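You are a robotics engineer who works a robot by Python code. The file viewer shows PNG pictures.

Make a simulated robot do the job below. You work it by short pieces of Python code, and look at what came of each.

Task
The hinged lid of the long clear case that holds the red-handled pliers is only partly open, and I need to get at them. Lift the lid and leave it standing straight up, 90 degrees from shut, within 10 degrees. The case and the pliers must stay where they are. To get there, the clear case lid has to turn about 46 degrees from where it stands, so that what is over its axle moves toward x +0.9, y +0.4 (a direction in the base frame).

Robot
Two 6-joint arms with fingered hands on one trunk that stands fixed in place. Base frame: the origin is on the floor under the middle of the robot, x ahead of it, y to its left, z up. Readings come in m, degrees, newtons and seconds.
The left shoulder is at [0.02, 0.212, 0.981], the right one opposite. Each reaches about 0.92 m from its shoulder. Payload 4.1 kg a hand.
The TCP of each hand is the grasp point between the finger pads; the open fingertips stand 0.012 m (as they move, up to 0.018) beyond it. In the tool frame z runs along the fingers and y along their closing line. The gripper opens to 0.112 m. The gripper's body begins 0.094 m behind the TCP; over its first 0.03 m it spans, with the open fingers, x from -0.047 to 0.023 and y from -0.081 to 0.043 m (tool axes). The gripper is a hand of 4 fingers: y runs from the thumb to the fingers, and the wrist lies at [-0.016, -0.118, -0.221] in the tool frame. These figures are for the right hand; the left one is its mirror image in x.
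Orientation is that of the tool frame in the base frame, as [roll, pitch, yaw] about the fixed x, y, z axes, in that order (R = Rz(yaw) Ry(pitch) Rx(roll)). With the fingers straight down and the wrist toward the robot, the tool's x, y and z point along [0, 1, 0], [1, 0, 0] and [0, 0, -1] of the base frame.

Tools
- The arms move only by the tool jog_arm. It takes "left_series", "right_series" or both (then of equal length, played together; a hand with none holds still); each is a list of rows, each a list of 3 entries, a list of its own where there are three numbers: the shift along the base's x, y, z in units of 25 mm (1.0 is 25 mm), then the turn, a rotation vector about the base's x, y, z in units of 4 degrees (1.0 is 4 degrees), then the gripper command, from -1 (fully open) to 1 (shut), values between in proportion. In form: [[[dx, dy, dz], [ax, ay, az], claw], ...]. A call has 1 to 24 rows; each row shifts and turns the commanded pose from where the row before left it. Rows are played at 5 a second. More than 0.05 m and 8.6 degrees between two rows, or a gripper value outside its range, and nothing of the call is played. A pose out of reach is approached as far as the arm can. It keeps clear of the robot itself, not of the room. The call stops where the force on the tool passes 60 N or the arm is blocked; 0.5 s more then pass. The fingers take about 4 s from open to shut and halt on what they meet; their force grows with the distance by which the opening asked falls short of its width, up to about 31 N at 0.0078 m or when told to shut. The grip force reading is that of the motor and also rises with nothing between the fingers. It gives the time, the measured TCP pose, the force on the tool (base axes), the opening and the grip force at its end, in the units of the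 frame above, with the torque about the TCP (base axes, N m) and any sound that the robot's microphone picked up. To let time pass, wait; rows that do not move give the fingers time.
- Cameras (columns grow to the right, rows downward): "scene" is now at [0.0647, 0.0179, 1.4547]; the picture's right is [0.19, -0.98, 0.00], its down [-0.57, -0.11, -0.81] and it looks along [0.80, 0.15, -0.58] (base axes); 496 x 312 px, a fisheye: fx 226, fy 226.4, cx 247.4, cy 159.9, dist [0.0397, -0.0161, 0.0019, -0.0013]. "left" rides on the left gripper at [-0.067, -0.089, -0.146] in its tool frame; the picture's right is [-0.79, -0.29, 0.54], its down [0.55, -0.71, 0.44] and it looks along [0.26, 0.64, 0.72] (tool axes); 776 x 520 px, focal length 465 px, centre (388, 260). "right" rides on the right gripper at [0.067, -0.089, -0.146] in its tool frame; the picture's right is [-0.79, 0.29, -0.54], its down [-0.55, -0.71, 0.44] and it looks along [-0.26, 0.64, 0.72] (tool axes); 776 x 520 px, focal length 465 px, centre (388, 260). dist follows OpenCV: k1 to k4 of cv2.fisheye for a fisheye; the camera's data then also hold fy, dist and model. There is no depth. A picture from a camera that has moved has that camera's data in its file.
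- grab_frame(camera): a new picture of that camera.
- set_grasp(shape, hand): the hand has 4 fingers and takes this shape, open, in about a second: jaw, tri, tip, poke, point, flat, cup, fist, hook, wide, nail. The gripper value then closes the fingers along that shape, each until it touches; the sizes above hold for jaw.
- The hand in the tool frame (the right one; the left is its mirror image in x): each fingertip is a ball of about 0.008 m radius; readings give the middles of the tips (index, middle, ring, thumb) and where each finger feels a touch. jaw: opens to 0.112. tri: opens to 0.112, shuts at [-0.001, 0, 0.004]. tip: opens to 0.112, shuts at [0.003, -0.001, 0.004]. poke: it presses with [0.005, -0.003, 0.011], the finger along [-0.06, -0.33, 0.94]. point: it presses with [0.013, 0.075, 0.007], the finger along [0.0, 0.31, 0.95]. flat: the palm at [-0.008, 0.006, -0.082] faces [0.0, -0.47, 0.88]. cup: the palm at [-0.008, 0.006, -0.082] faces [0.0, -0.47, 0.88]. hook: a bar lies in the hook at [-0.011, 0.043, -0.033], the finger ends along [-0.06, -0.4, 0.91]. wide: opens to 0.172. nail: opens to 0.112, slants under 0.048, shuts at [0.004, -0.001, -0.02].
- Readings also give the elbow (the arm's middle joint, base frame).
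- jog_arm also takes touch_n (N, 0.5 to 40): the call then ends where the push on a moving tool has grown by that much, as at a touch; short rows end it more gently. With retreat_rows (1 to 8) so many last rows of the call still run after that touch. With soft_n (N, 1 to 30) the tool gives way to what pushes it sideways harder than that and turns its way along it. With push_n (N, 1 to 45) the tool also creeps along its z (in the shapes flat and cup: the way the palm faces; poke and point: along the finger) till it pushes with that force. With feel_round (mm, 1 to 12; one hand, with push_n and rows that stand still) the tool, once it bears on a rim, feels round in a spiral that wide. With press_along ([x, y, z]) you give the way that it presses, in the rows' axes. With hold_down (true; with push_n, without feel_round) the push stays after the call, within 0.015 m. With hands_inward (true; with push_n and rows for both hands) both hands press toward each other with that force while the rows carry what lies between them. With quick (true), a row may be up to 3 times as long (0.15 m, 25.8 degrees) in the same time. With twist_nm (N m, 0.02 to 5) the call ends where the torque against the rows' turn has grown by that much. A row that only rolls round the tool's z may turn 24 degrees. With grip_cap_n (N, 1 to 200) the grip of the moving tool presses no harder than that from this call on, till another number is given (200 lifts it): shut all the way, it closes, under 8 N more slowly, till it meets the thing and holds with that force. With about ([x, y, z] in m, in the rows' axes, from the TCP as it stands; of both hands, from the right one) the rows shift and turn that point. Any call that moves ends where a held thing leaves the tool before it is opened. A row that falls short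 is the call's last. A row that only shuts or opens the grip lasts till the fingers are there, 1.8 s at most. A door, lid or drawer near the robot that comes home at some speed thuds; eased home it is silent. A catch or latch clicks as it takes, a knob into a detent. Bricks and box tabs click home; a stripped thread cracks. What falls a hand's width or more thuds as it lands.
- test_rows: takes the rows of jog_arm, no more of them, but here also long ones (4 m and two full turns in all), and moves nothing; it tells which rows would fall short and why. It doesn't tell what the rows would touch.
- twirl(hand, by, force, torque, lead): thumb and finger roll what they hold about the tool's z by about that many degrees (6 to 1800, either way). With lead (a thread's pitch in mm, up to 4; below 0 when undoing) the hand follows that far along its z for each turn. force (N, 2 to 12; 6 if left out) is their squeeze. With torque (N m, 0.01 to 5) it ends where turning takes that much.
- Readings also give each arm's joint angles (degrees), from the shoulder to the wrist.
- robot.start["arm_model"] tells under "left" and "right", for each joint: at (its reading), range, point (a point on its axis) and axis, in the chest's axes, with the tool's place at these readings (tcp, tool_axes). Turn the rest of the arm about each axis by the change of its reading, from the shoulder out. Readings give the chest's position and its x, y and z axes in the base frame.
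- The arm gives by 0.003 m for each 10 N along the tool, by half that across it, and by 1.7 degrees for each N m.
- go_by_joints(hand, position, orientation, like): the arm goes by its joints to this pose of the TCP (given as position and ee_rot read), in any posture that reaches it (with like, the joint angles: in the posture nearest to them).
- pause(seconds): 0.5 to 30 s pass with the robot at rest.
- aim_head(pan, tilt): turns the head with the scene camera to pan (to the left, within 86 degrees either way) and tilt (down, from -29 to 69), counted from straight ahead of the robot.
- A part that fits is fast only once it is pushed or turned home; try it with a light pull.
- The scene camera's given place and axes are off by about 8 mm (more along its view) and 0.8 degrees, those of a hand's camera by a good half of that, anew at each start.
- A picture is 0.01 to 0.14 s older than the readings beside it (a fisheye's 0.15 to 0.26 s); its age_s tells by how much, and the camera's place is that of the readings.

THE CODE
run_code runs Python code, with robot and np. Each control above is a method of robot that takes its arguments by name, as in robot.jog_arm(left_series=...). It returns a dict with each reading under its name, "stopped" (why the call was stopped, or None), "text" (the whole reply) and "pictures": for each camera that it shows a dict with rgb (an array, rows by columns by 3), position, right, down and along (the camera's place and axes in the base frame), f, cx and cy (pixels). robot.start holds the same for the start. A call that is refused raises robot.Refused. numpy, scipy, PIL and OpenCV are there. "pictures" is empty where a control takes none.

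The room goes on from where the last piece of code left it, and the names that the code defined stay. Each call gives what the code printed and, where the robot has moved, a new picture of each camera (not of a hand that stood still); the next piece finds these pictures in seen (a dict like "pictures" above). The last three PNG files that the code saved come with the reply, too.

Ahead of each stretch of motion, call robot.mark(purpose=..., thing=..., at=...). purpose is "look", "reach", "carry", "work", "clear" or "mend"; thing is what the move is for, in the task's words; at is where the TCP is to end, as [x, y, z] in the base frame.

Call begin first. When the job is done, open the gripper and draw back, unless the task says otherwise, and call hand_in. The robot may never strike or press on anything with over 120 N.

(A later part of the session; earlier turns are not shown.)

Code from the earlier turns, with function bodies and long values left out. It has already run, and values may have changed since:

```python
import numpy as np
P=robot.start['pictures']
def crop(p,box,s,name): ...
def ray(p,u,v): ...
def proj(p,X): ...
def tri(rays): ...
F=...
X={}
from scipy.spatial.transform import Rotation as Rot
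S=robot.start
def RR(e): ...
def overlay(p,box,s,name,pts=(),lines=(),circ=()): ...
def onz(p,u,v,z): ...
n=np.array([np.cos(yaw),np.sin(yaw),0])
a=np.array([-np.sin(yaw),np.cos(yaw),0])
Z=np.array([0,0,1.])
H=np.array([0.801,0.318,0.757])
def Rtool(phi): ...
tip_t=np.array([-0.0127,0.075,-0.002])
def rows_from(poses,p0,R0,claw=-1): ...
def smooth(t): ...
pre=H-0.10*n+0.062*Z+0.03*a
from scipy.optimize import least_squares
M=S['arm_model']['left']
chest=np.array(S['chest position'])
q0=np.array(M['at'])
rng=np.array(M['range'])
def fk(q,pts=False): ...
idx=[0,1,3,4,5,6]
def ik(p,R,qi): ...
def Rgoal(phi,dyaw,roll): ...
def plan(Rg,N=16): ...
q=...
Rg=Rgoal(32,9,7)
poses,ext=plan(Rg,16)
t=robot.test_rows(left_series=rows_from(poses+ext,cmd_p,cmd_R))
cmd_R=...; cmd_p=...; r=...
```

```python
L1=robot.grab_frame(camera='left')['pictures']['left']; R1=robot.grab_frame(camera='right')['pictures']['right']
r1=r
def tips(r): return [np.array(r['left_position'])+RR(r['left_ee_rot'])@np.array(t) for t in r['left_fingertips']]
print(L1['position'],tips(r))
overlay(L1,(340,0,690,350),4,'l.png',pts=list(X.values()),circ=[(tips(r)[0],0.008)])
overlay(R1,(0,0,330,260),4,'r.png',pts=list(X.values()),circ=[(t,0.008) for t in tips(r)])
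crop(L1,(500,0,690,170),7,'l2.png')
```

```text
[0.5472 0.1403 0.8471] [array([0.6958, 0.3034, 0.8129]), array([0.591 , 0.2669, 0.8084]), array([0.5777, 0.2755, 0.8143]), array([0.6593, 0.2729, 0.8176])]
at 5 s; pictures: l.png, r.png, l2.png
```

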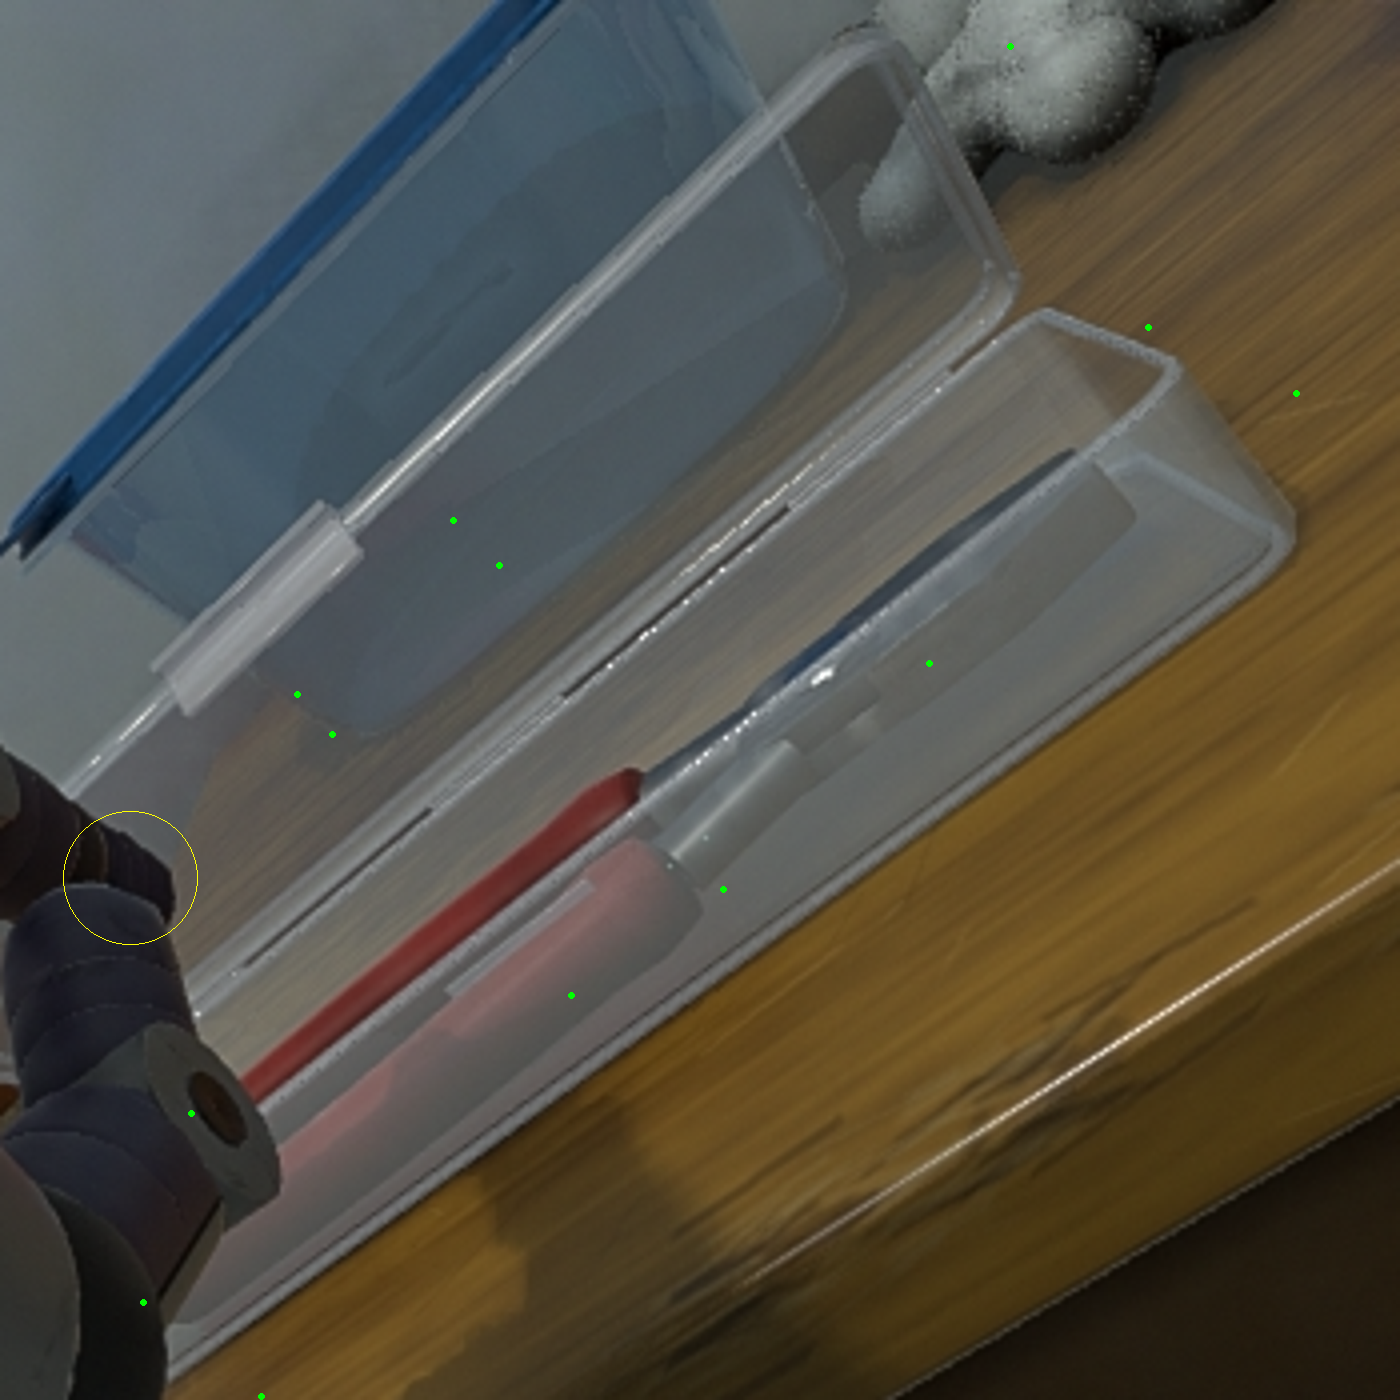

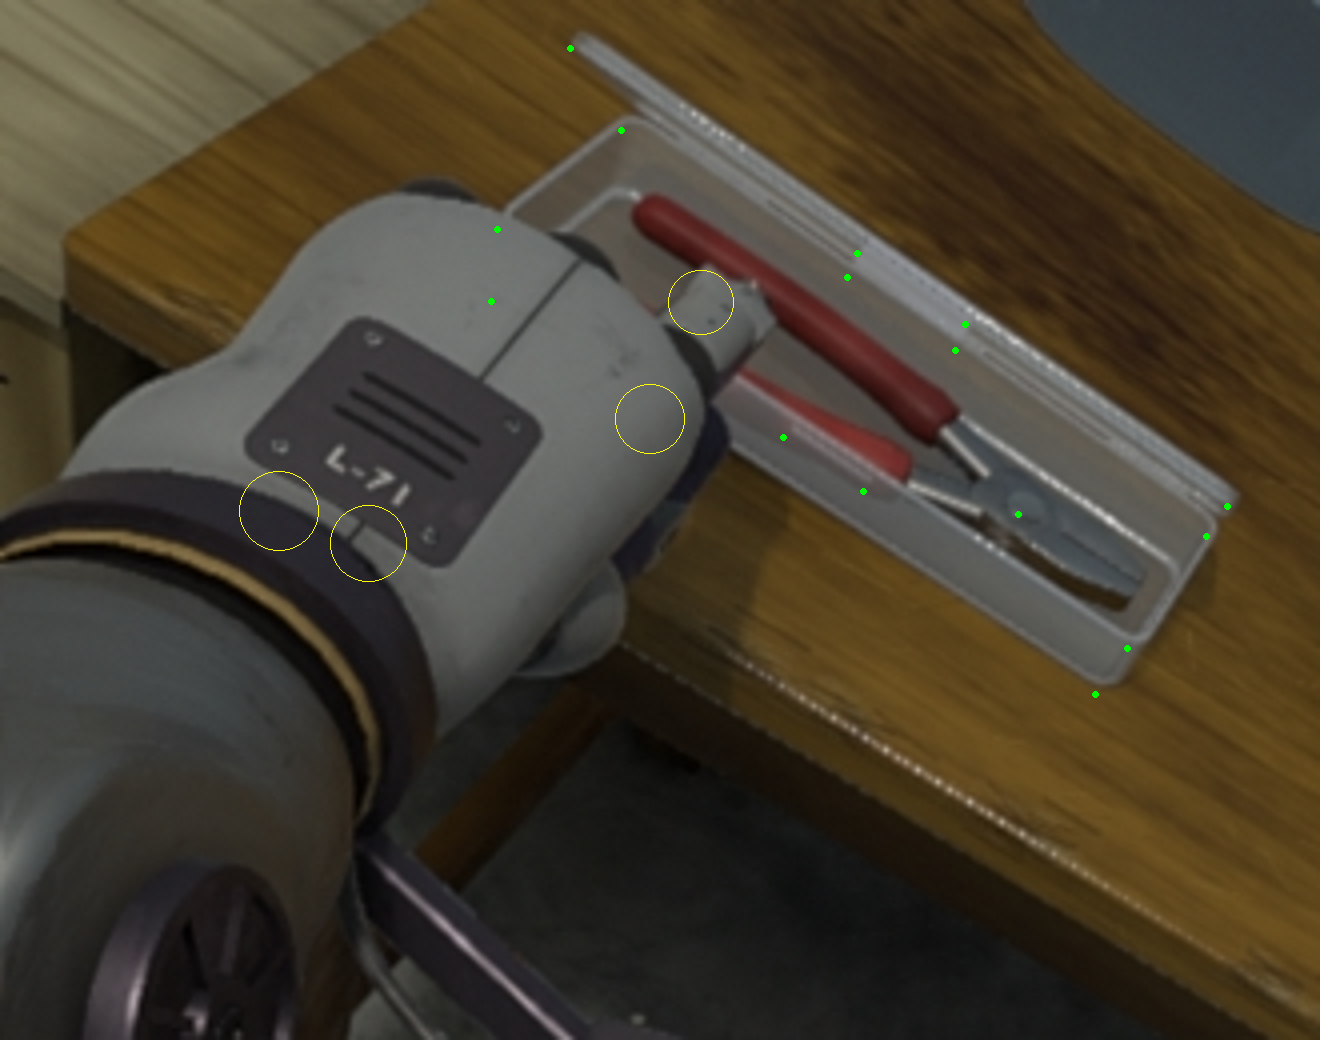

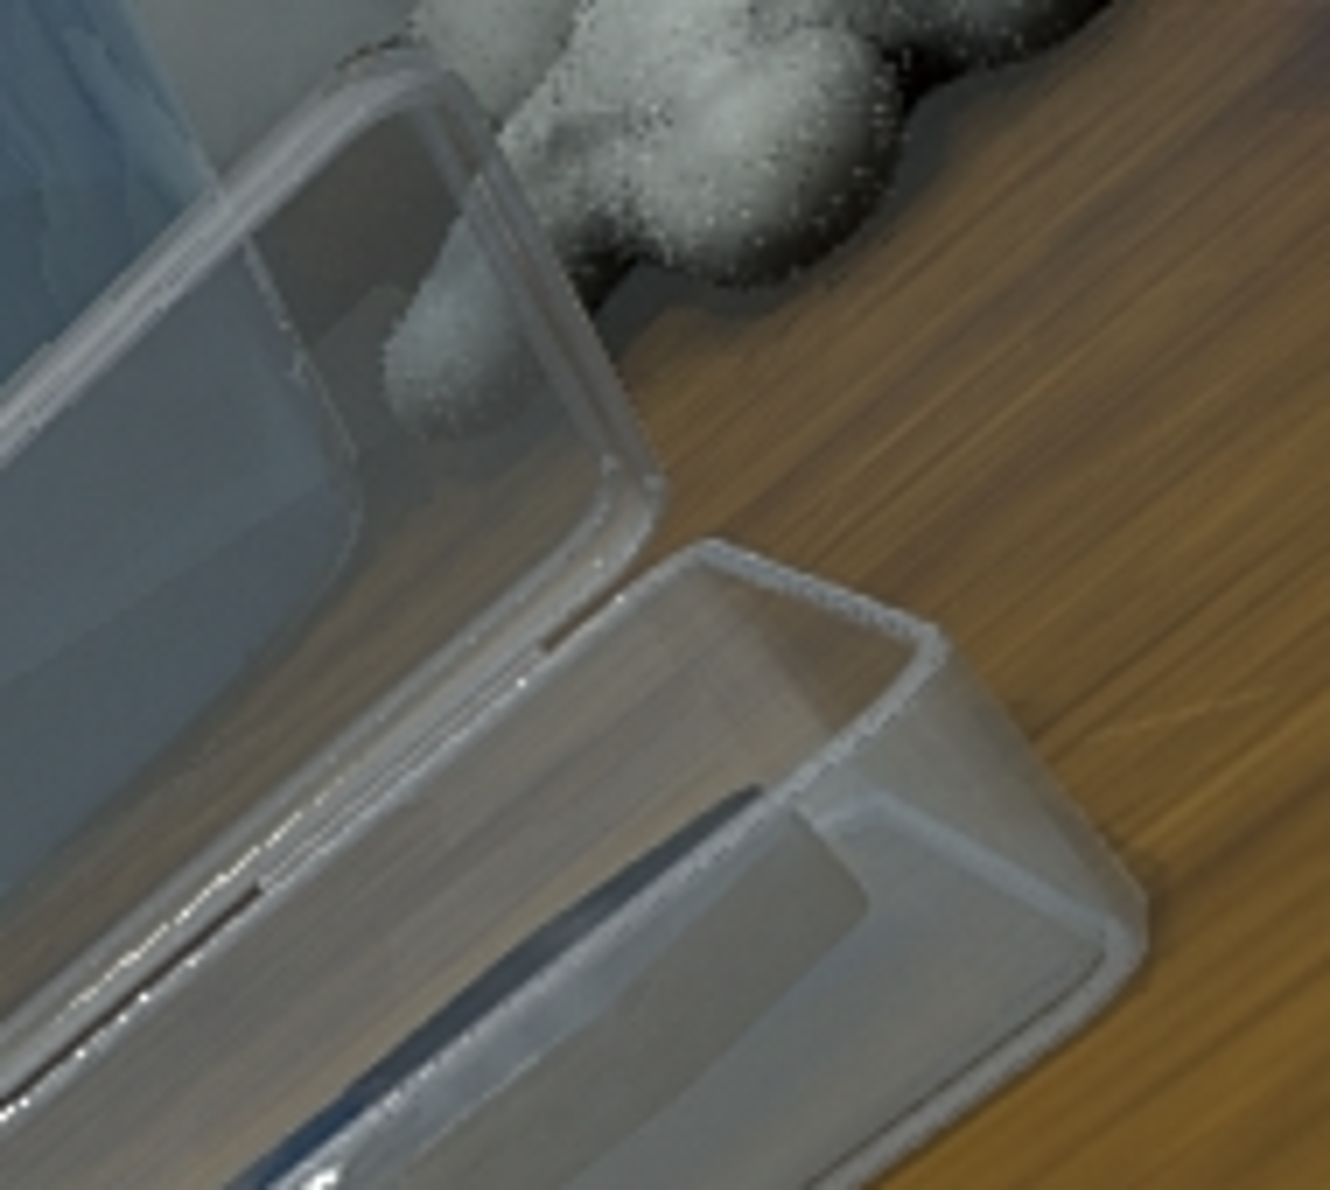

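```python
views={'L0':(P['left'],'L'),'R0':(P['right'],'R'),'L1':(L1,'L'),'S0':(P['scene'],'S')}
obs=[]
def add(v,k,u,w):
    o,s={'L0':((460,0),6),'R0':((110,0),6),'L1':((340,0),4),'S0':((170,120),10)}[v]
    obs.append((v,k,o[0]+u/s,o[1]+w/s,1.0))
for k,(rr,ll) in F.items():
    if k in('lidL','lidR'):continue
    add('R0',k,*rr);add('L0',k,*ll)
for k,uv in {'tabL':(152,668),'tabR':(323,500),'tabLb':(190,715),'tabRb':(362,552),'ridL':(450,995),'ridR':(592,885),'FR':(1172,368),'BR':(1042,315),'botR':(1290,540),'g1a':(243,967),'g1b':(430,812),'g2b':(790,508),'g3a':(950,370)}.items(): add('L1',k,*uv)
for k,uv in {'g1a':(277,675),'g1b':(462,527),'g2b':(775,283),'g3a':(905,178),'g0b':(162,762)}.items(): add('L0',k,*uv)
for k,uv in {'g1a':(490,303),'g2b':(1005,660),'g3a':(1115,738),'g0b':(360,210)}.items(): add('R0',k,*uv)
obs+= [('L1','tc',275,478,2),('L0','tc',495,249,2),('R0','tc',17,61,2),('S0','tc',181,212.5,1.5),('S0','botL',196.5,198.5,1.5),('S0','botR',238.3,191.5,1.5)]
def corr(p,c):
    B=np.stack([p['right'],p['down'],p['along']],1); U,_,Vt=np.linalg.svd(B);B=U@Vt
    B2=B@Rot.from_rotvec(c[3:6]).as_matrix()
    q=dict(p);q['position']=p['position']+B@c[:3];q['right'],q['down'],q['along']=B2.T
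    return q
known=[]
for h,v,o,uvs in (('left','L0',(260,170),[(695,430),(480,583),(232,702)]),('right','R0',(380,170),[(197,428),(407,580),(645,705)])):
    R=RR(S[h+'_ee_rot'])
    for t_,uv in zip(S[h+'_fingertips'],uvs):
        known.append((v,np.array(S[h+'_position'])+R@np.array(t_),o[0]+uv[0]/6,o[1]+uv[1]/6,3.0))
def BA(level=(('FL','FR','BL','BR'),('g0b','g1a','g1b','g2b','g3a'),('botL','botR','tc')),verbose=True):
    keys=sorted({o[1] for o in obs}); ci={'L':0,'R':1,'S':2}
    x0=np.r_[np.zeros(18),np.concatenate([tri([ray(views[v][0],u,w) for v,kk,u,w,_ in obs if kk==k])[0] for k in keys])]
    sg=np.r_[[.003]*3,[np.radians(.4)]*3,[.003]*3,[np.radians(.4)]*3,[.007]*3,[np.radians(.7)]*3]
    def f(x):
        C={v:corr(p,x[6*ci[c]:6*ci[c]+6]) for v,(p,c) in views.items()}
        Y={k:x[18+3*i:21+3*i] for i,k in enumerate(keys)}
        e=[(proj(C[v],Y[k])[0]-[u,w])/s for v,k,u,w,s in obs]
        e+=[(proj(C[v],Xk)[0]-[u,w])/s for v,Xk,u,w,s in known]
        for g in level:
            z=np.array([Y[k][2] for k in g]); e.append((z-z.mean())/0.001)
        return np.r_[np.concatenate(e),x[:18]/sg]
    s=least_squares(f,x0,loss='soft_l1',f_scale=2); x=s.x
    Y={k:x[18+3*i:21+3*i] for i,k in enumerate(keys)}
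    cc={c:x[6*i:6*i+6] for c,i in ci.items()}
    if verbose:
        for c in cc: print(c,cc[c][:3]*1000,np.degrees(cc[c][3:]))
        e=s.fun[:2*len(obs)].reshape(-1,2); print('rms',np.sqrt((e**2).mean()),[(o[0],o[1],ee.round(1)) for o,ee in zip(obs,e) if abs(ee).max()>1.5])
        print('known',s.fun[2*len(obs):2*len(obs)+2*len(known)])
        for k in keys: print(k,Y[k],np.array([(Y[k]-H)@n,(Y[k]-H)@a,Y[k][2]-H[2]]))
    return Y,cc
Y,cc=BA()
```

```text
L [ 2.185  -2.5185 -1.816 ] [ 0.4512 -0.4344 -0.1886]
R [-2.196  -1.4523 -3.9018] [ 0.2391 -0.3415 -0.1276]
S [-1.9521  2.0873  0.0759] [-0.394  -0.3466  0.0647]
rms 0.5140603461586175 [('R0', 'tabL', array([ 0.5, -1.8])), ('L0', 'tc', array([-1.1, -2.8]))]
known [ 0.2352 -0.0836 -0.1171 -0.2831 -0.1017  0.3071 -0.5927  0.4516  0.5043
 -0.6969 -0.0057  0.2238]
BL [0.7409 0.3996 0.7769] [-0.0224  0.0989  0.0199]
BR [0.8209 0.2257 0.7763] [-0.0187 -0.0925  0.0193]
FL [0.6877 0.3747 0.7766] [-0.0811  0.0973  0.0196]
FR [0.7664 0.2014 0.7771] [-0.0784 -0.093   0.0201]
botL [0.6883 0.373  0.7524] [-0.0812  0.0956 -0.0046]
botR [0.7663 0.2024 0.7529] [-0.0781 -0.0921 -0.0041]
g0b [0.7497 0.3901 0.7779] [-0.0181  0.0866  0.0209]
g1a [0.7602 0.3653 0.7782] [-0.0184  0.0596  0.0212]
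g1b [0.7777 0.3264 0.778 ] [-0.018  0.017  0.021]
g2b [0.8076 0.2632 0.7776] [-0.0159 -0.0528  0.0206]
g3a [0.8185 0.2384 0.778 ] [-0.0159 -0.08    0.021 ]
piv [0.7732 0.2568 0.7687] [-0.05   -0.045   0.0117]
ridL [0.7199 0.2973 0.7732] [-0.0826  0.0136  0.0162]
ridR [0.7297 0.2759 0.7729] [-0.0822 -0.01    0.0159]
tabL [0.7337 0.3076 0.8289] [-0.0659  0.0174  0.0719]
tabLb [0.7322 0.307  0.8212] [-0.0675  0.0174  0.0642]
tabR [0.7474 0.2793 0.8292] [-0.0646 -0.014   0.0722]
tabRb [0.7454 0.2785 0.8214] [-0.0668 -0.014   0.0644]
tc [0.6032 0.4056 0.7523] [-0.1462  0.1595 -0.0047]
at 5 s; pictures: none, as the robot has not moved
```

```python
d=Y['g0b']-Y['g3a']; d[2]=0; a=d/np.linalg.norm(d); n=np.cross(a,Z)
H=np.mean([Y[k] for k in('g0b','g1a','g1b','g2b','g3a')],0); H=H+a*((np.mean([Y[k] for k in('tabL','tabR','FL','FR','BL','BR')],0)-H)@a)
print(H,n,np.degrees(np.arctan2(n[1],n[0])))
loc=lambda X_:np.array([(X_-H)@n,(X_-H)@a,X_[2]-H[2]])
for k in Y: print(k,loc(Y[k]), np.hypot(*loc(Y[k])[[0,2]]).round(4), np.degrees(np.arctan2(loc(Y[k])[2],-loc(Y[k])[0])).round(1))
C=corr(L1,cc['L']); Rt=RR(r['left_ee_rot']); pt=np.array(r['left_position'])
print('tips',[loc(t) for t in tips(r)])
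for uv,xt in (((410,293),-0.025),((380,352),-0.02),((360,378),-0.02),((312,433),0.011),((255,468),0.03),((330,167),-0.015),((255,146),-0.013)):
    o,dd=ray(C,*uv); s=(xt-(o-pt)@Rt[:,0])/(dd@Rt[:,0]); Xq=o+s*dd; print(uv,Rt.T@(Xq-pt),loc(Xq))
```

```text
[0.7841 0.3137 0.7779] [ 0.9109  0.4126 -0.    ] 24.368472104733186
BL [-0.0039  0.0961 -0.001 ] 0.0041 -14.8
BR [-0.0028 -0.0953 -0.0016] 0.0032 -30.0
FL [-0.0626  0.0953 -0.0013] 0.0626 -1.2
FR [-0.0624 -0.0951 -0.0008] 0.0625 -0.7
botL [-0.0628  0.0935 -0.0255] 0.0677 -22.1
botR [-0.0622 -0.0941 -0.025 ] 0.067 -21.9
g0b [ 0.0002  0.0838 -0.    ] 0.0002 -172.7
g1a [-0.0005  0.0568  0.0002] 0.0005 26.1
g1b [-0.0006  0.0142  0.0001] 0.0006 8.7
g2b [ 0.0006 -0.0557 -0.0003] 0.0006 -150.9
g3a [ 0.0002 -0.0828  0.    ] 0.0002 173.8
piv [-0.0334 -0.0474 -0.0092] 0.0347 -15.5
ridL [-0.0653  0.0116 -0.0047] 0.0654 -4.1
ridR [-0.0652 -0.012  -0.005 ] 0.0654 -4.4
tabL [-0.0485  0.0152  0.051 ] 0.0704 46.5
tabLb [-0.0501  0.0153  0.0433] 0.0662 40.8
tabR [-0.0476 -0.0162  0.0512] 0.0699 47.1
tabRb [-0.0498 -0.0162  0.0435] 0.0661 41.1
tc [-0.1269  0.1584 -0.0257] 0.1294 -11.4
tips [array([-0.0846,  0.0271,  0.035 ]), array([-0.1951,  0.037 ,  0.0305]), array([-0.2038,  0.0503,  0.0364]), array([-0.1305,  0.0143,  0.0397])]
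(410, 293) [-0.025   0.013  -0.0169] [-0.1415  0.0094  0.0175]
(380, 352) [-0.02   -0.0205 -0.0459] [-0.1854  0.0071  0.0249]
(360, 378) [-0.02   -0.0333 -0.0607] [-0.2038  0.0037  0.0306]
(312, 433) [ 0.011  -0.0286 -0.0414] [-0.1945  0.0379  0.0208]
(255, 468) [ 0.03   -0.0311 -0.0457] [-0.2015  0.0556  0.0255]
(330, 167) [-0.015   0.0948 -0.0259] [-0.0781  0.0222  0.0693]
(255, 146) [-0.013   0.0582 -0.0761] [-0.135   0.0128  0.0926]
at 5 s; pictures: none, as the robot has not moved
```

```python
CR=corr(R1,cc['R'])
Xk,e=tri([ray(C,333,185),ray(CR,768/4,310/4)]); print(loc(Xk),Rt.T@(Xk-pt),e)
def bright(p,g=0.6):
    q=dict(p); q['rgb']=(255*(p['rgb']/255.)**g).astype(np.uint8); return q
overlay(bright(C),(230,120,440,320),6,'l.png',pts=[Xk]+list(Y.values()),circ=[(t,0.008) for t in tips(r)])
overlay(bright(CR),(130,30,250,150),9,'r.png',pts=[Xk]+list(Y.values()),circ=[(t,0.008) for t in tips(r)])
```

```text
[-0.1038  0.0152  0.0634] [-0.0188  0.0695 -0.0353] [np.float64(0.001159536050473921), np.float64(0.0011595360504738337)]
at 5 s; pictures: l.png, r.png
```

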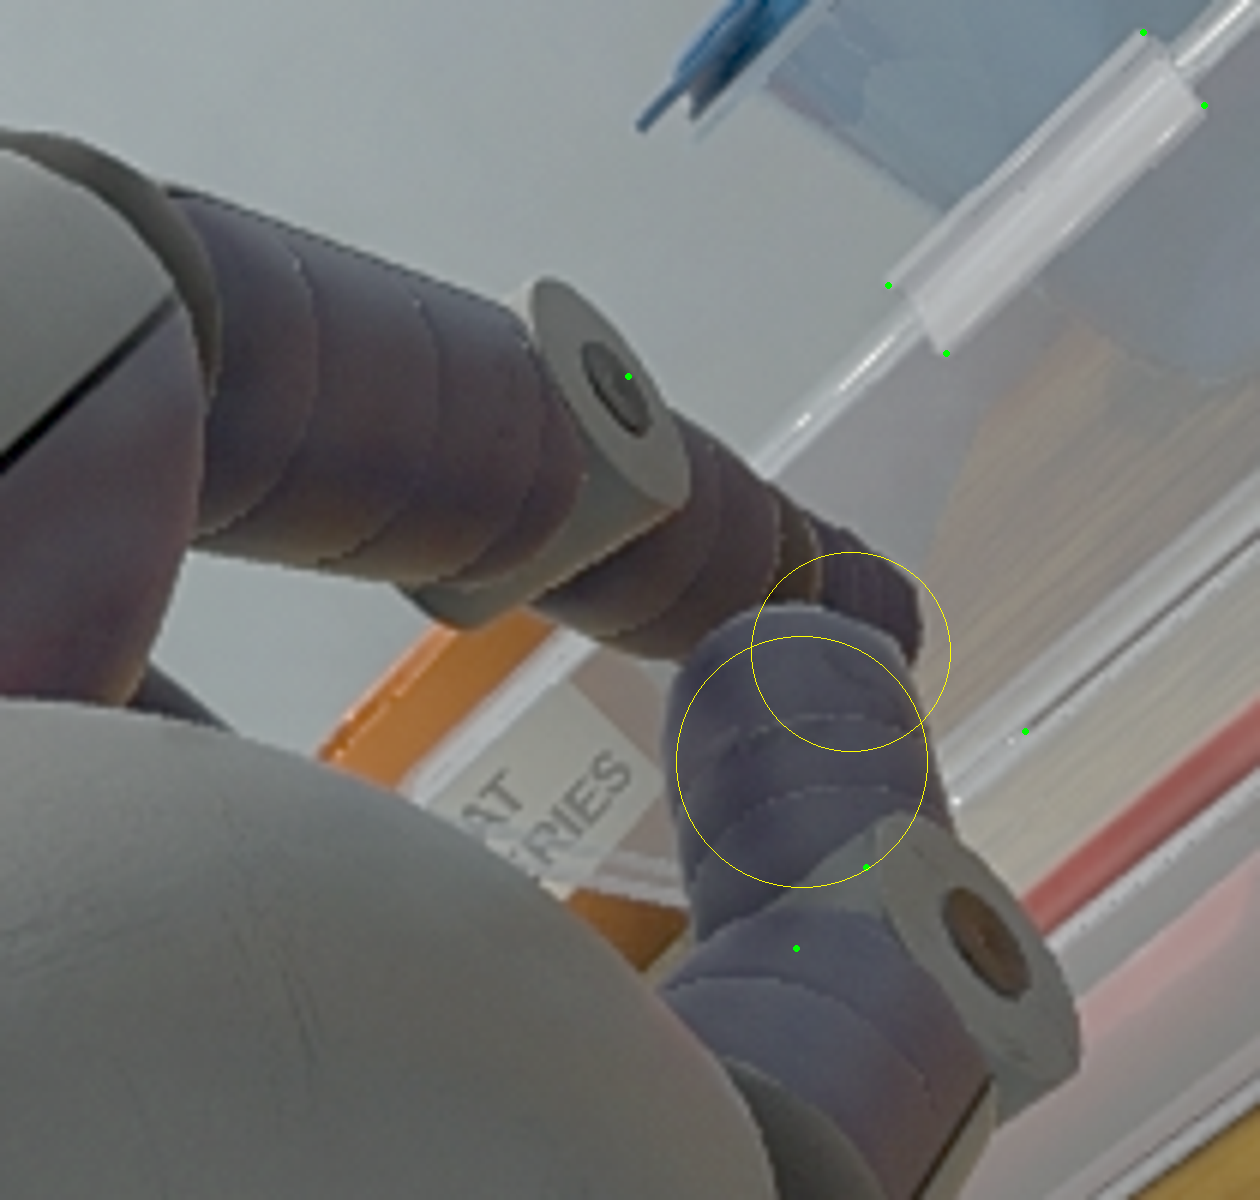

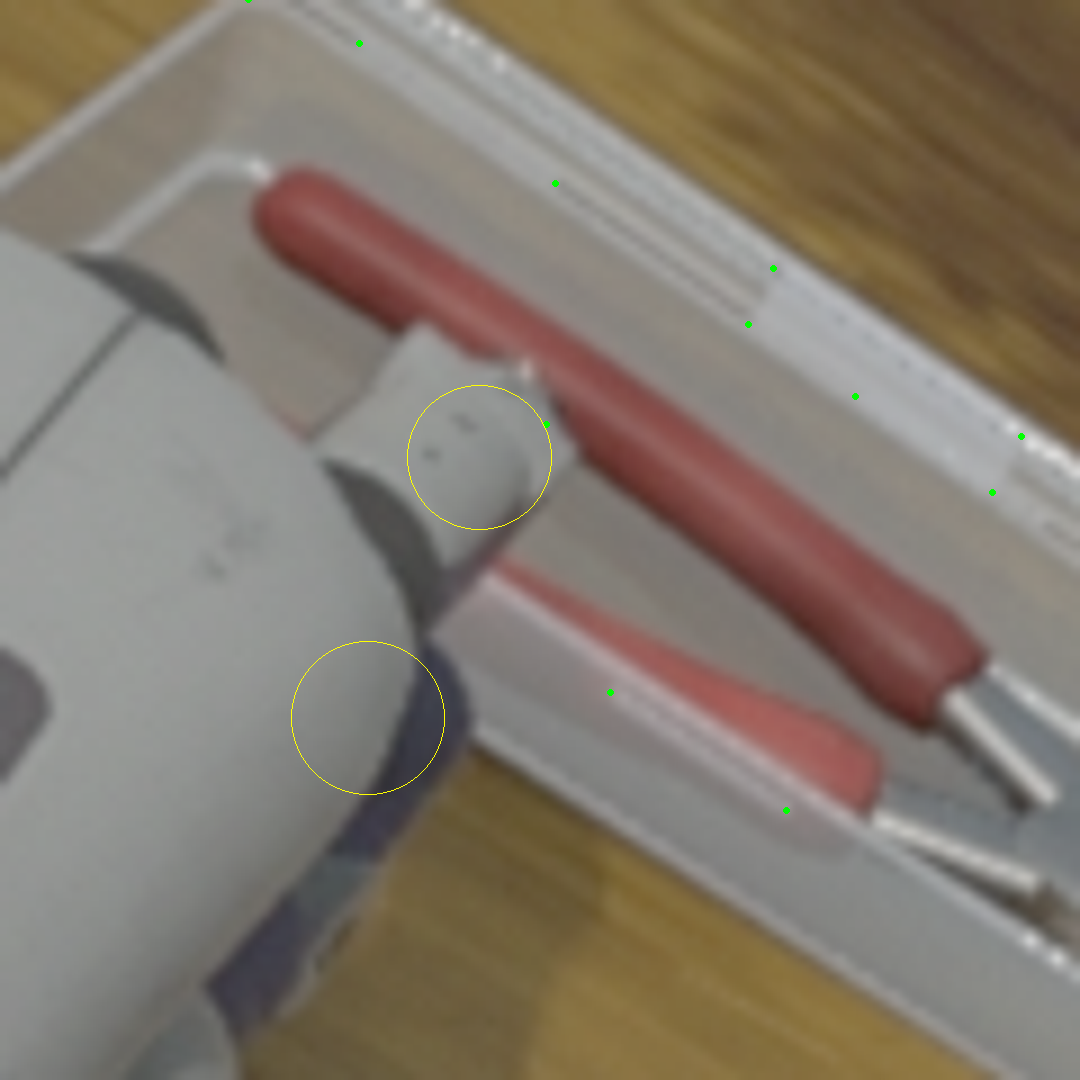

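```python
from scipy.interpolate import CubicSpline
glob=lambda l:H+l[0]*n+l[1]*a+l[2]*Z
def path_rows(wp,step=0.0048):
    wp=np.array(wp); s=np.r_[0,np.cumsum(np.linalg.norm(np.diff(wp,axis=0),axis=1))]
    cs=CubicSpline(s,wp,bc_type='natural'); N=int(np.ceil(s[-1]/step))
    pts=np.array([glob(cs(x)) for x in np.linspace(0,s[-1],N+1)])
    return [[[float(x) for x in dd/0.025],[0,0,0],-1] for dd in np.diff(pts,axis=0)],pts[-1]-pts[0]
wp=[loc(tips(r)[0]),(-0.068,0.031,0.028),(-0.055,0.032,0.0255),(-0.0475,0.032,0.028),(-0.040,0.032,0.0345),(-0.032,0.032,0.040),(-0.022,0.032,0.045)]
rows,dv=path_rows(wp); print(len(rows))
t=robot.test_rows(left_series=rows); print(t['text'])
if 'fall short:' not in t['text']:
    robot.mark(purpose='work',thing='clear case lid',at=[float(x) for x in np.array(r['left_position'])+dv])
    r=robot.jog_arm(left_series=rows,touch_n=8); print(r['text']); print(loc(tips(r)[0]))
    L2=robot.grab_frame(camera='left')['pictures']['left']; R2=robot.grab_frame(camera='right')['pictures']['right']
    base=[Y[k] for k in Y if not k.startswith('tab')]
    def lidpts(dth): return [H+Rot.from_rotvec(a*np.radians(dth)).apply(Y[k]-H) for k in('tabL','tabR','tabRb','tabLb')]
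    overlay(corr(L2,cc['L']),(330,0,776,380),3,'l.png',pts=base,lines=[lidpts(x) for x in(16,26,36,46)])
    overlay(corr(R2,cc['R']),(110,0,350,180),5,'r.png',pts=base,lines=[lidpts(x) for x in(16,26,36,46)])
```

```text
15
every row is in reach
left fingertips at the last pose, as now bent (base frame): [[0.75, 0.335, 0.825], [0.646, 0.297, 0.819], [0.632, 0.307, 0.824], [0.713, 0.303, 0.829]]
t: 8.6
left_position: [0.6885, 0.3179, 0.7893]
left_ee_rot: [148.1, -7.4, 122.7]
left_wrist_force: [-0.2, 0.0, -0.5]
left_moment: [-0.01, -0.01, -0.01]
left_opening: 0.0004
left_grasp_force: 0.1
left_shape: point
left_fingertips: [[-0.0136, 0.0715, 0.0005], [0.0115, -0.0241, -0.0501], [0.0265, -0.0276, -0.057], [-0.0189, 0.0343, -0.0291]]
left_joint angles: [7.4, 55.6, 0.0, 106.6, -144.9, 66.6, 145.5]
left_elbow: [0.3468, 0.3115, 1.1377]
right_position: [0.5201, -0.0007, 1.0329]
right_ee_rot: [179.9, 0.0, 111.8]
right_wrist_force: [-0.2, 0.7, 1.0]
right_moment: [0.0, 0.0, -0.02]
right_opening: 0.1114
right_grasp_force: 0.0
right_shape: jaw
right_fingertips: [[0.0117, 0.0625, 0.0045], [-0.0114, 0.0652, 0.0039], [-0.0338, 0.0636, 0.0], [-0.001, -0.0636, 0.002]]
right_joint angles: [-36.4, 25.2, 0.0, 104.3, -45.6, 32.4, 43.8]
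right_elbow: [0.1726, -0.2146, 1.3225]
left joints allow a turn about the tool's z of: [20.0, -70.0]
chest position: [-0.0006, -0.0005, 0.9804]
chest axes: [[1.0, 0.0, 0.0], [0.0, 1.0, 0.0], [0.0, 0.0, 1.0]]
head pan, tilt: [10.7, 35.4]
[-0.0224  0.034   0.0467]
at 9 s; pictures: scene, left, l.png, r.png
```

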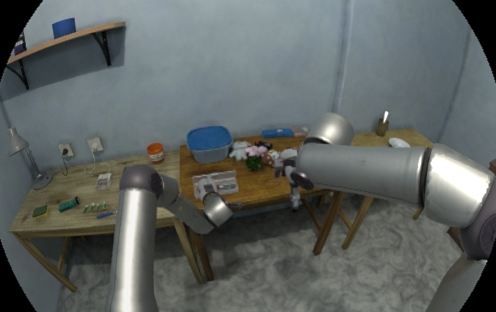

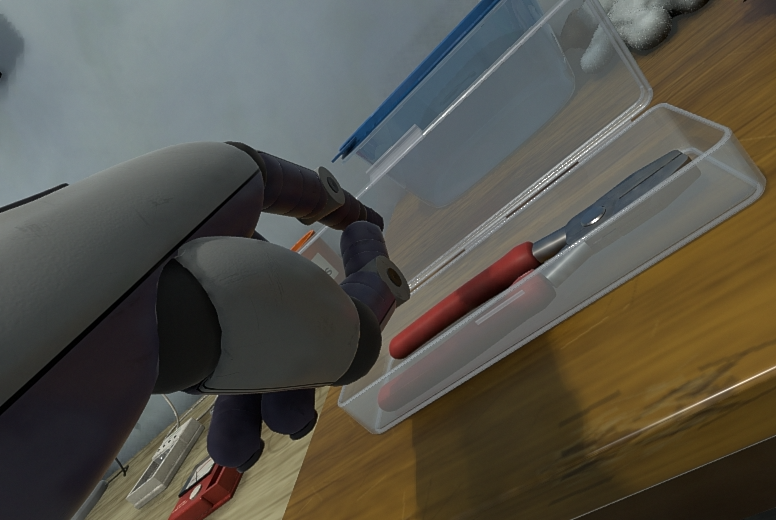

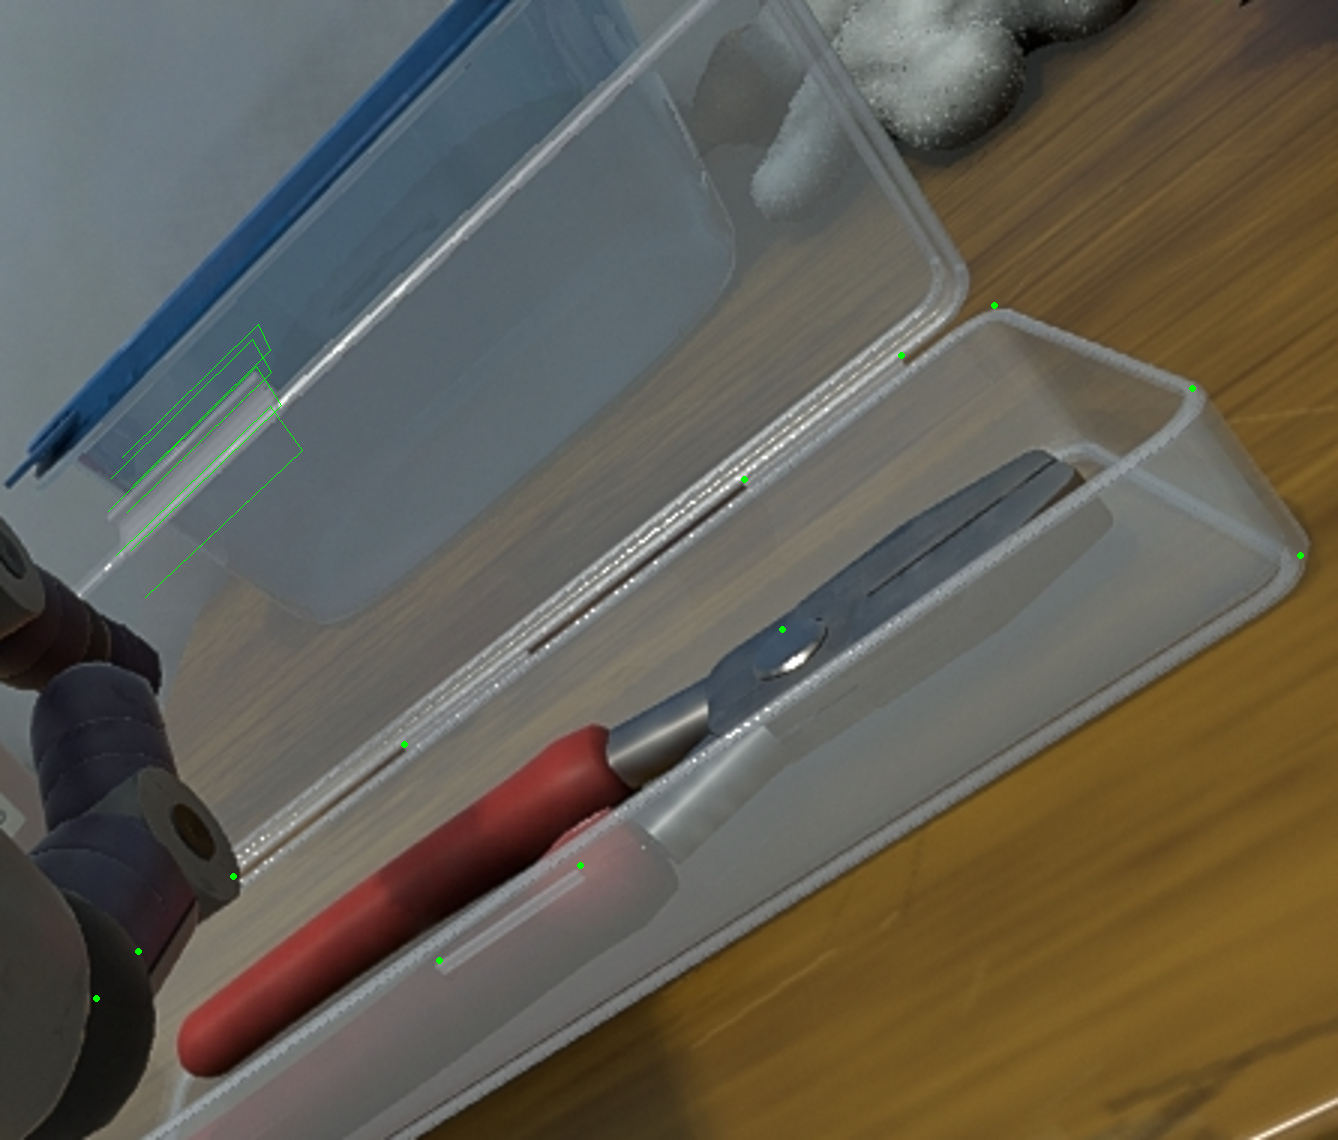

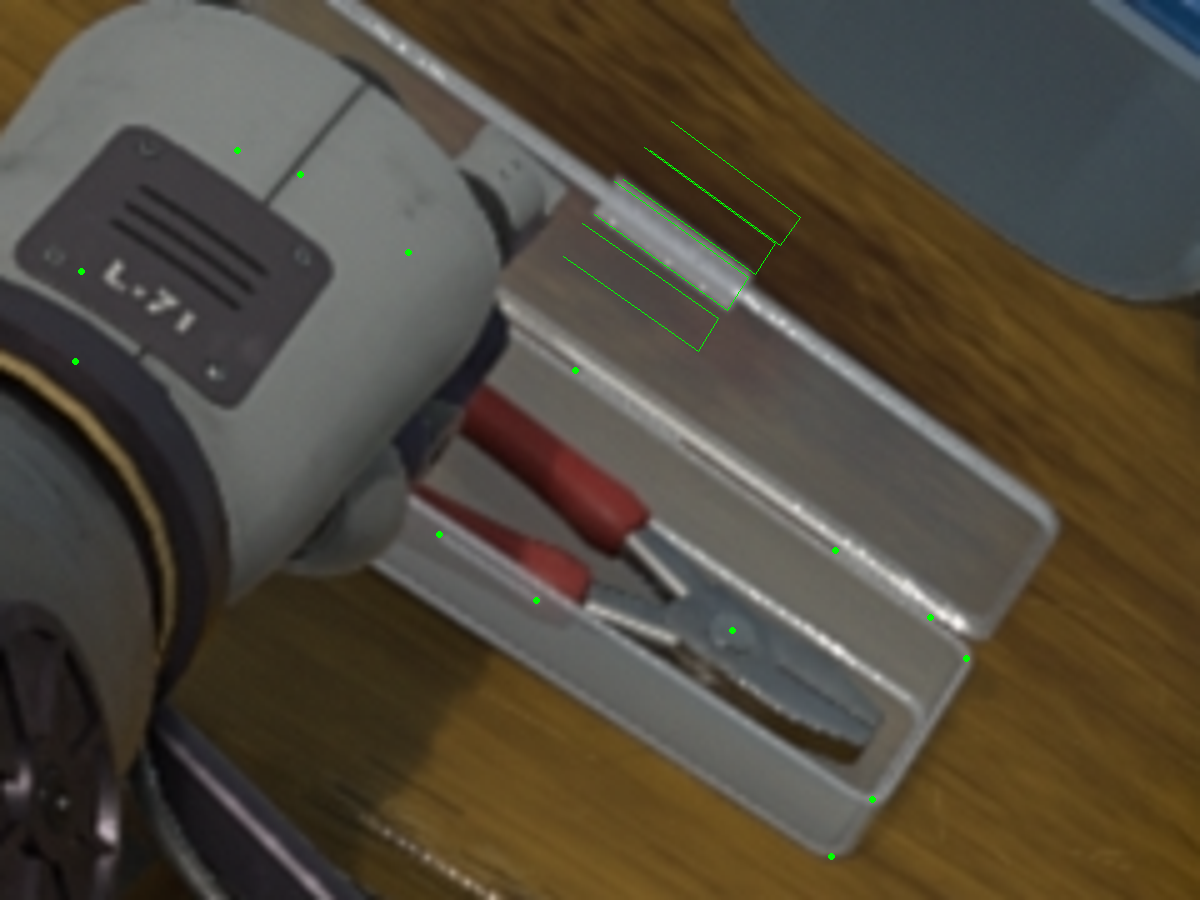

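```python
wp=[loc(tips(r)[0]),(-0.014,0.034,0.0492),(-0.005,0.034,0.0505)]
rows,dv=path_rows(wp,0.004); print(len(rows))
robot.mark(purpose='work',thing='clear case lid',at=[float(x) for x in np.array(r['left_position'])+dv])
r=robot.jog_arm(left_series=rows,touch_n=8); print(r['stopped'],r['left_wrist_force']); print(loc(tips(r)[0]))
L3=robot.grab_frame(camera='left')['pictures']['left']; R3=robot.grab_frame(camera='right')['pictures']['right']
side=lambda th:[glob((0,-0.0985,0)),glob((-0.066*np.cos(np.radians(th)),-0.0985,0.066*np.sin(np.radians(th))))]
overlay(corr(L3,cc['L']),(330,0,776,380),3,'l.png',pts=base,lines=[lidpts(x) for x in(46,)]+[side(x) for x in (80,90,100)])
overlay(corr(R3,cc['R']),(110,0,350,180),5,'r.png',pts=base,lines=[lidpts(x) for x in(46,)])
```

```text
5
None [-0.6, 0.2, 0.5]
[-0.0071  0.0333  0.0495]
at 10 s; pictures: scene, left, l.png, r.png
```

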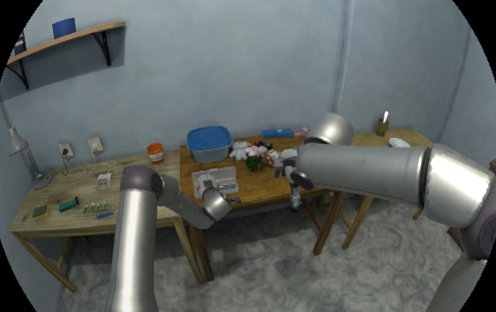

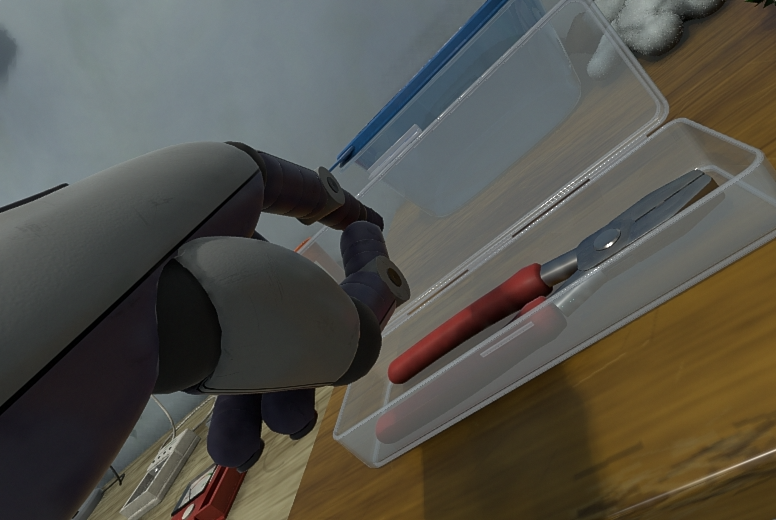

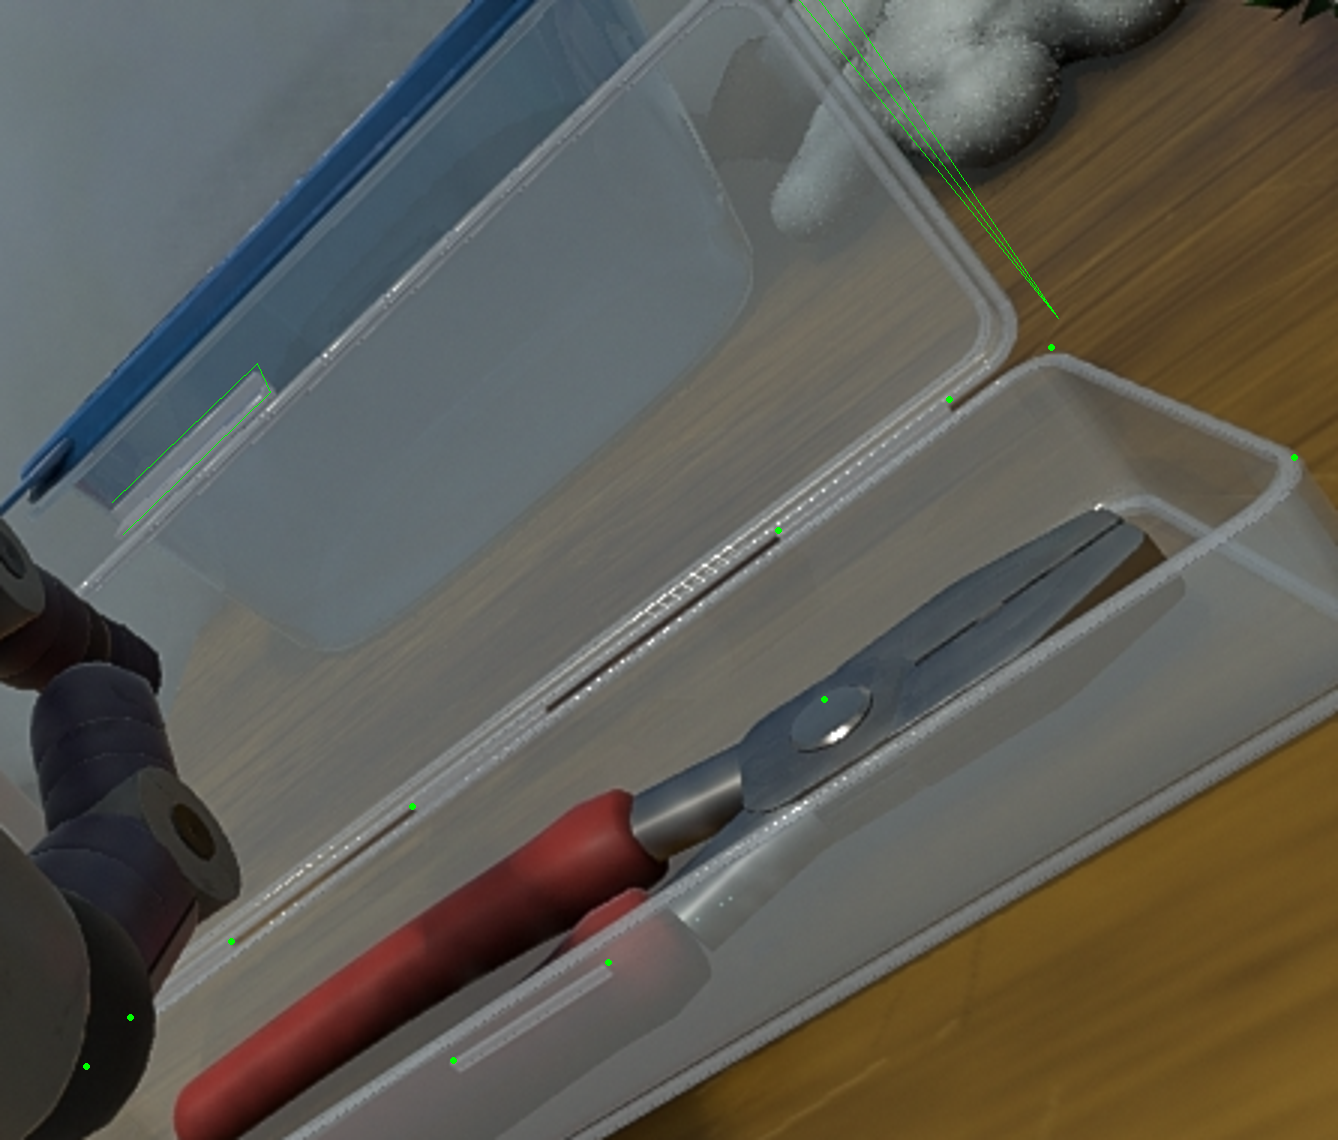

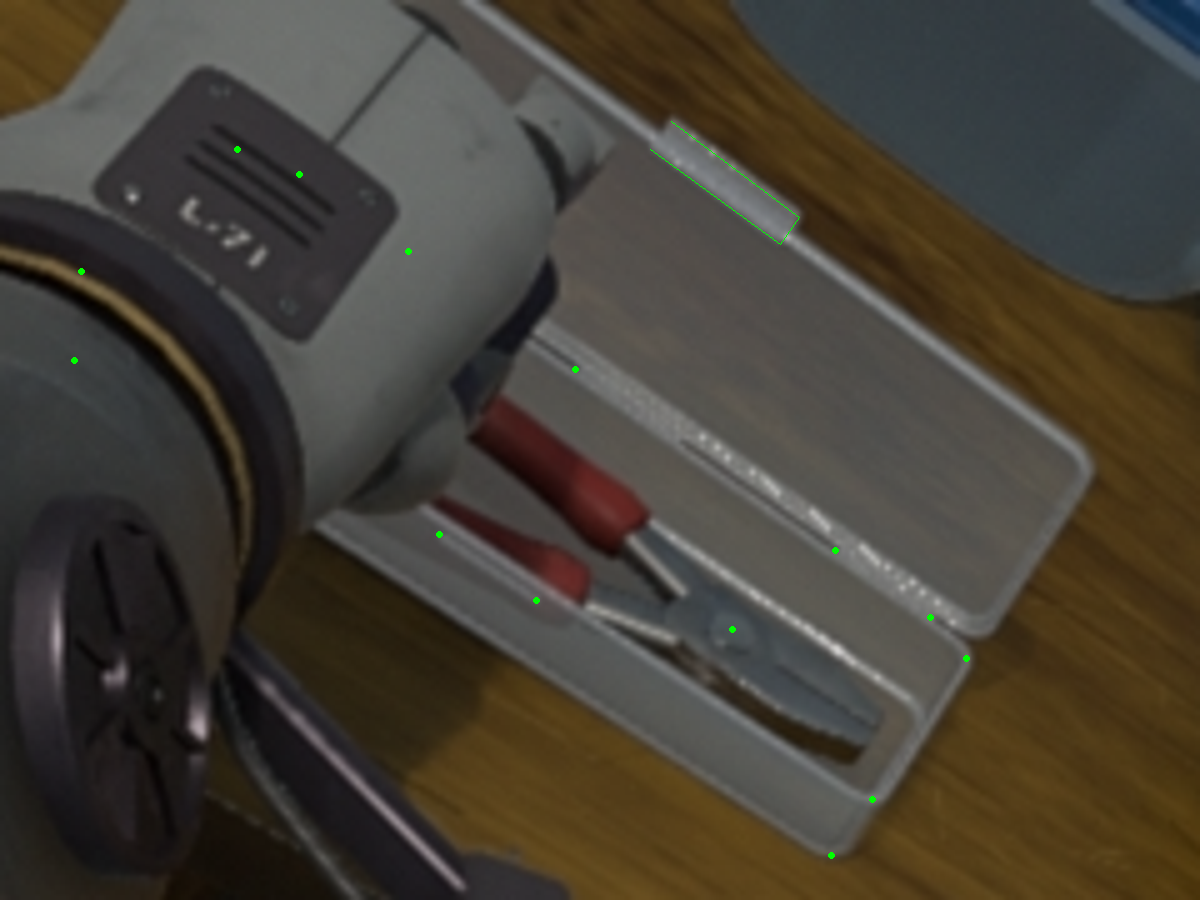

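```python
l0=loc(tips(r)[0]); N=10
c1=l0+np.array([-0.07,0,0.012]); c2=l0+np.array([-0.17,0.0,0.13])
bez=lambda t:(1-t)**2*l0+2*t*(1-t)*c1+t*t*c2
pts=np.array([glob(bez(smooth(i/N))) for i in range(N+1)])
rows=[[[float(x) for x in dd/0.025],[0,0,0],-1] for dd in np.diff(pts,axis=0)]
t=robot.test_rows(left_series=rows); print(t['text'])
if 'fall short:' not in t['text']:
    robot.mark(purpose='clear',thing='clear case lid',at=[float(x) for x in np.array(r['left_position'])+pts[-1]-pts[0]])
    r=robot.jog_arm(left_series=rows); print(r['text'])
    import time; time.sleep(2)
    L4=robot.grab_frame(camera='left')['pictures']['left']; R4=robot.grab_frame(camera='right')['pictures']['right']
    overlay(corr(L4,cc['L']),(330,100,776,480),3,'l.png',pts=base,lines=[lidpts(x) for x in(36,46,56)])
    overlay(corr(R4,cc['R']),(110,0,350,180),5,'r.png',pts=base,lines=[lidpts(x) for x in(46,)])
```

```text
every row is in reach
left fingertips at the last pose, as now bent (base frame): [[0.611, 0.272, 0.959], [0.507, 0.234, 0.953], [0.493, 0.244, 0.958], [0.574, 0.24, 0.962]]
t: 12.3
left_position: [0.5503, 0.2523, 0.9243]
left_ee_rot: [147.9, -7.2, 122.6]
left_wrist_force: [0.4, 0.4, -0.1]
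left_moment: [-0.02, -0.04, 0.0]
left_opening: 0.0004
left_grasp_force: 0.2
left_shape: point
left_fingertips: [[-0.0136, 0.0715, 0.0005], [0.0115, -0.0241, -0.0501], [0.0265, -0.0276, -0.057], [-0.0189, 0.0343, -0.0291]]
left_joint angles: [-9.0, 31.1, 0.0, 138.4, -129.8, 74.7, 147.7]
left_elbow: [0.242, 0.2831, 1.2705]
right_position: [0.52, -0.0007, 1.0329]
right_ee_rot: [179.9, 0.0, 111.8]
right_wrist_force: [0.7, 0.6, -0.1]
right_moment: [0.0, -0.02, 0.01]
right_opening: 0.1114
right_grasp_force: 0.0
right_shape: jaw
right_fingertips: [[0.0117, 0.0625, 0.0045], [-0.0114, 0.0652, 0.0039], [-0.0338, 0.0636, 0.0], [-0.001, -0.0636, 0.002]]
right_joint angles: [-36.4, 25.2, 0.0, 104.3, -45.5, 32.4, 43.8]
right_elbow: [0.1726, -0.2146, 1.3225]
left joints allow a turn about the tool's z of: [50.0, -40.0]
chest position: [-0.0007, -0.0005, 0.9804]
chest axes: [[1.0, 0.0, 0.0001], [0.0, 1.0, 0.0], [-0.0001, 0.0, 1.0]]
head pan, tilt: [10.7, 35.4]
at 12 s; pictures: scene, left, l.png, r.png
```

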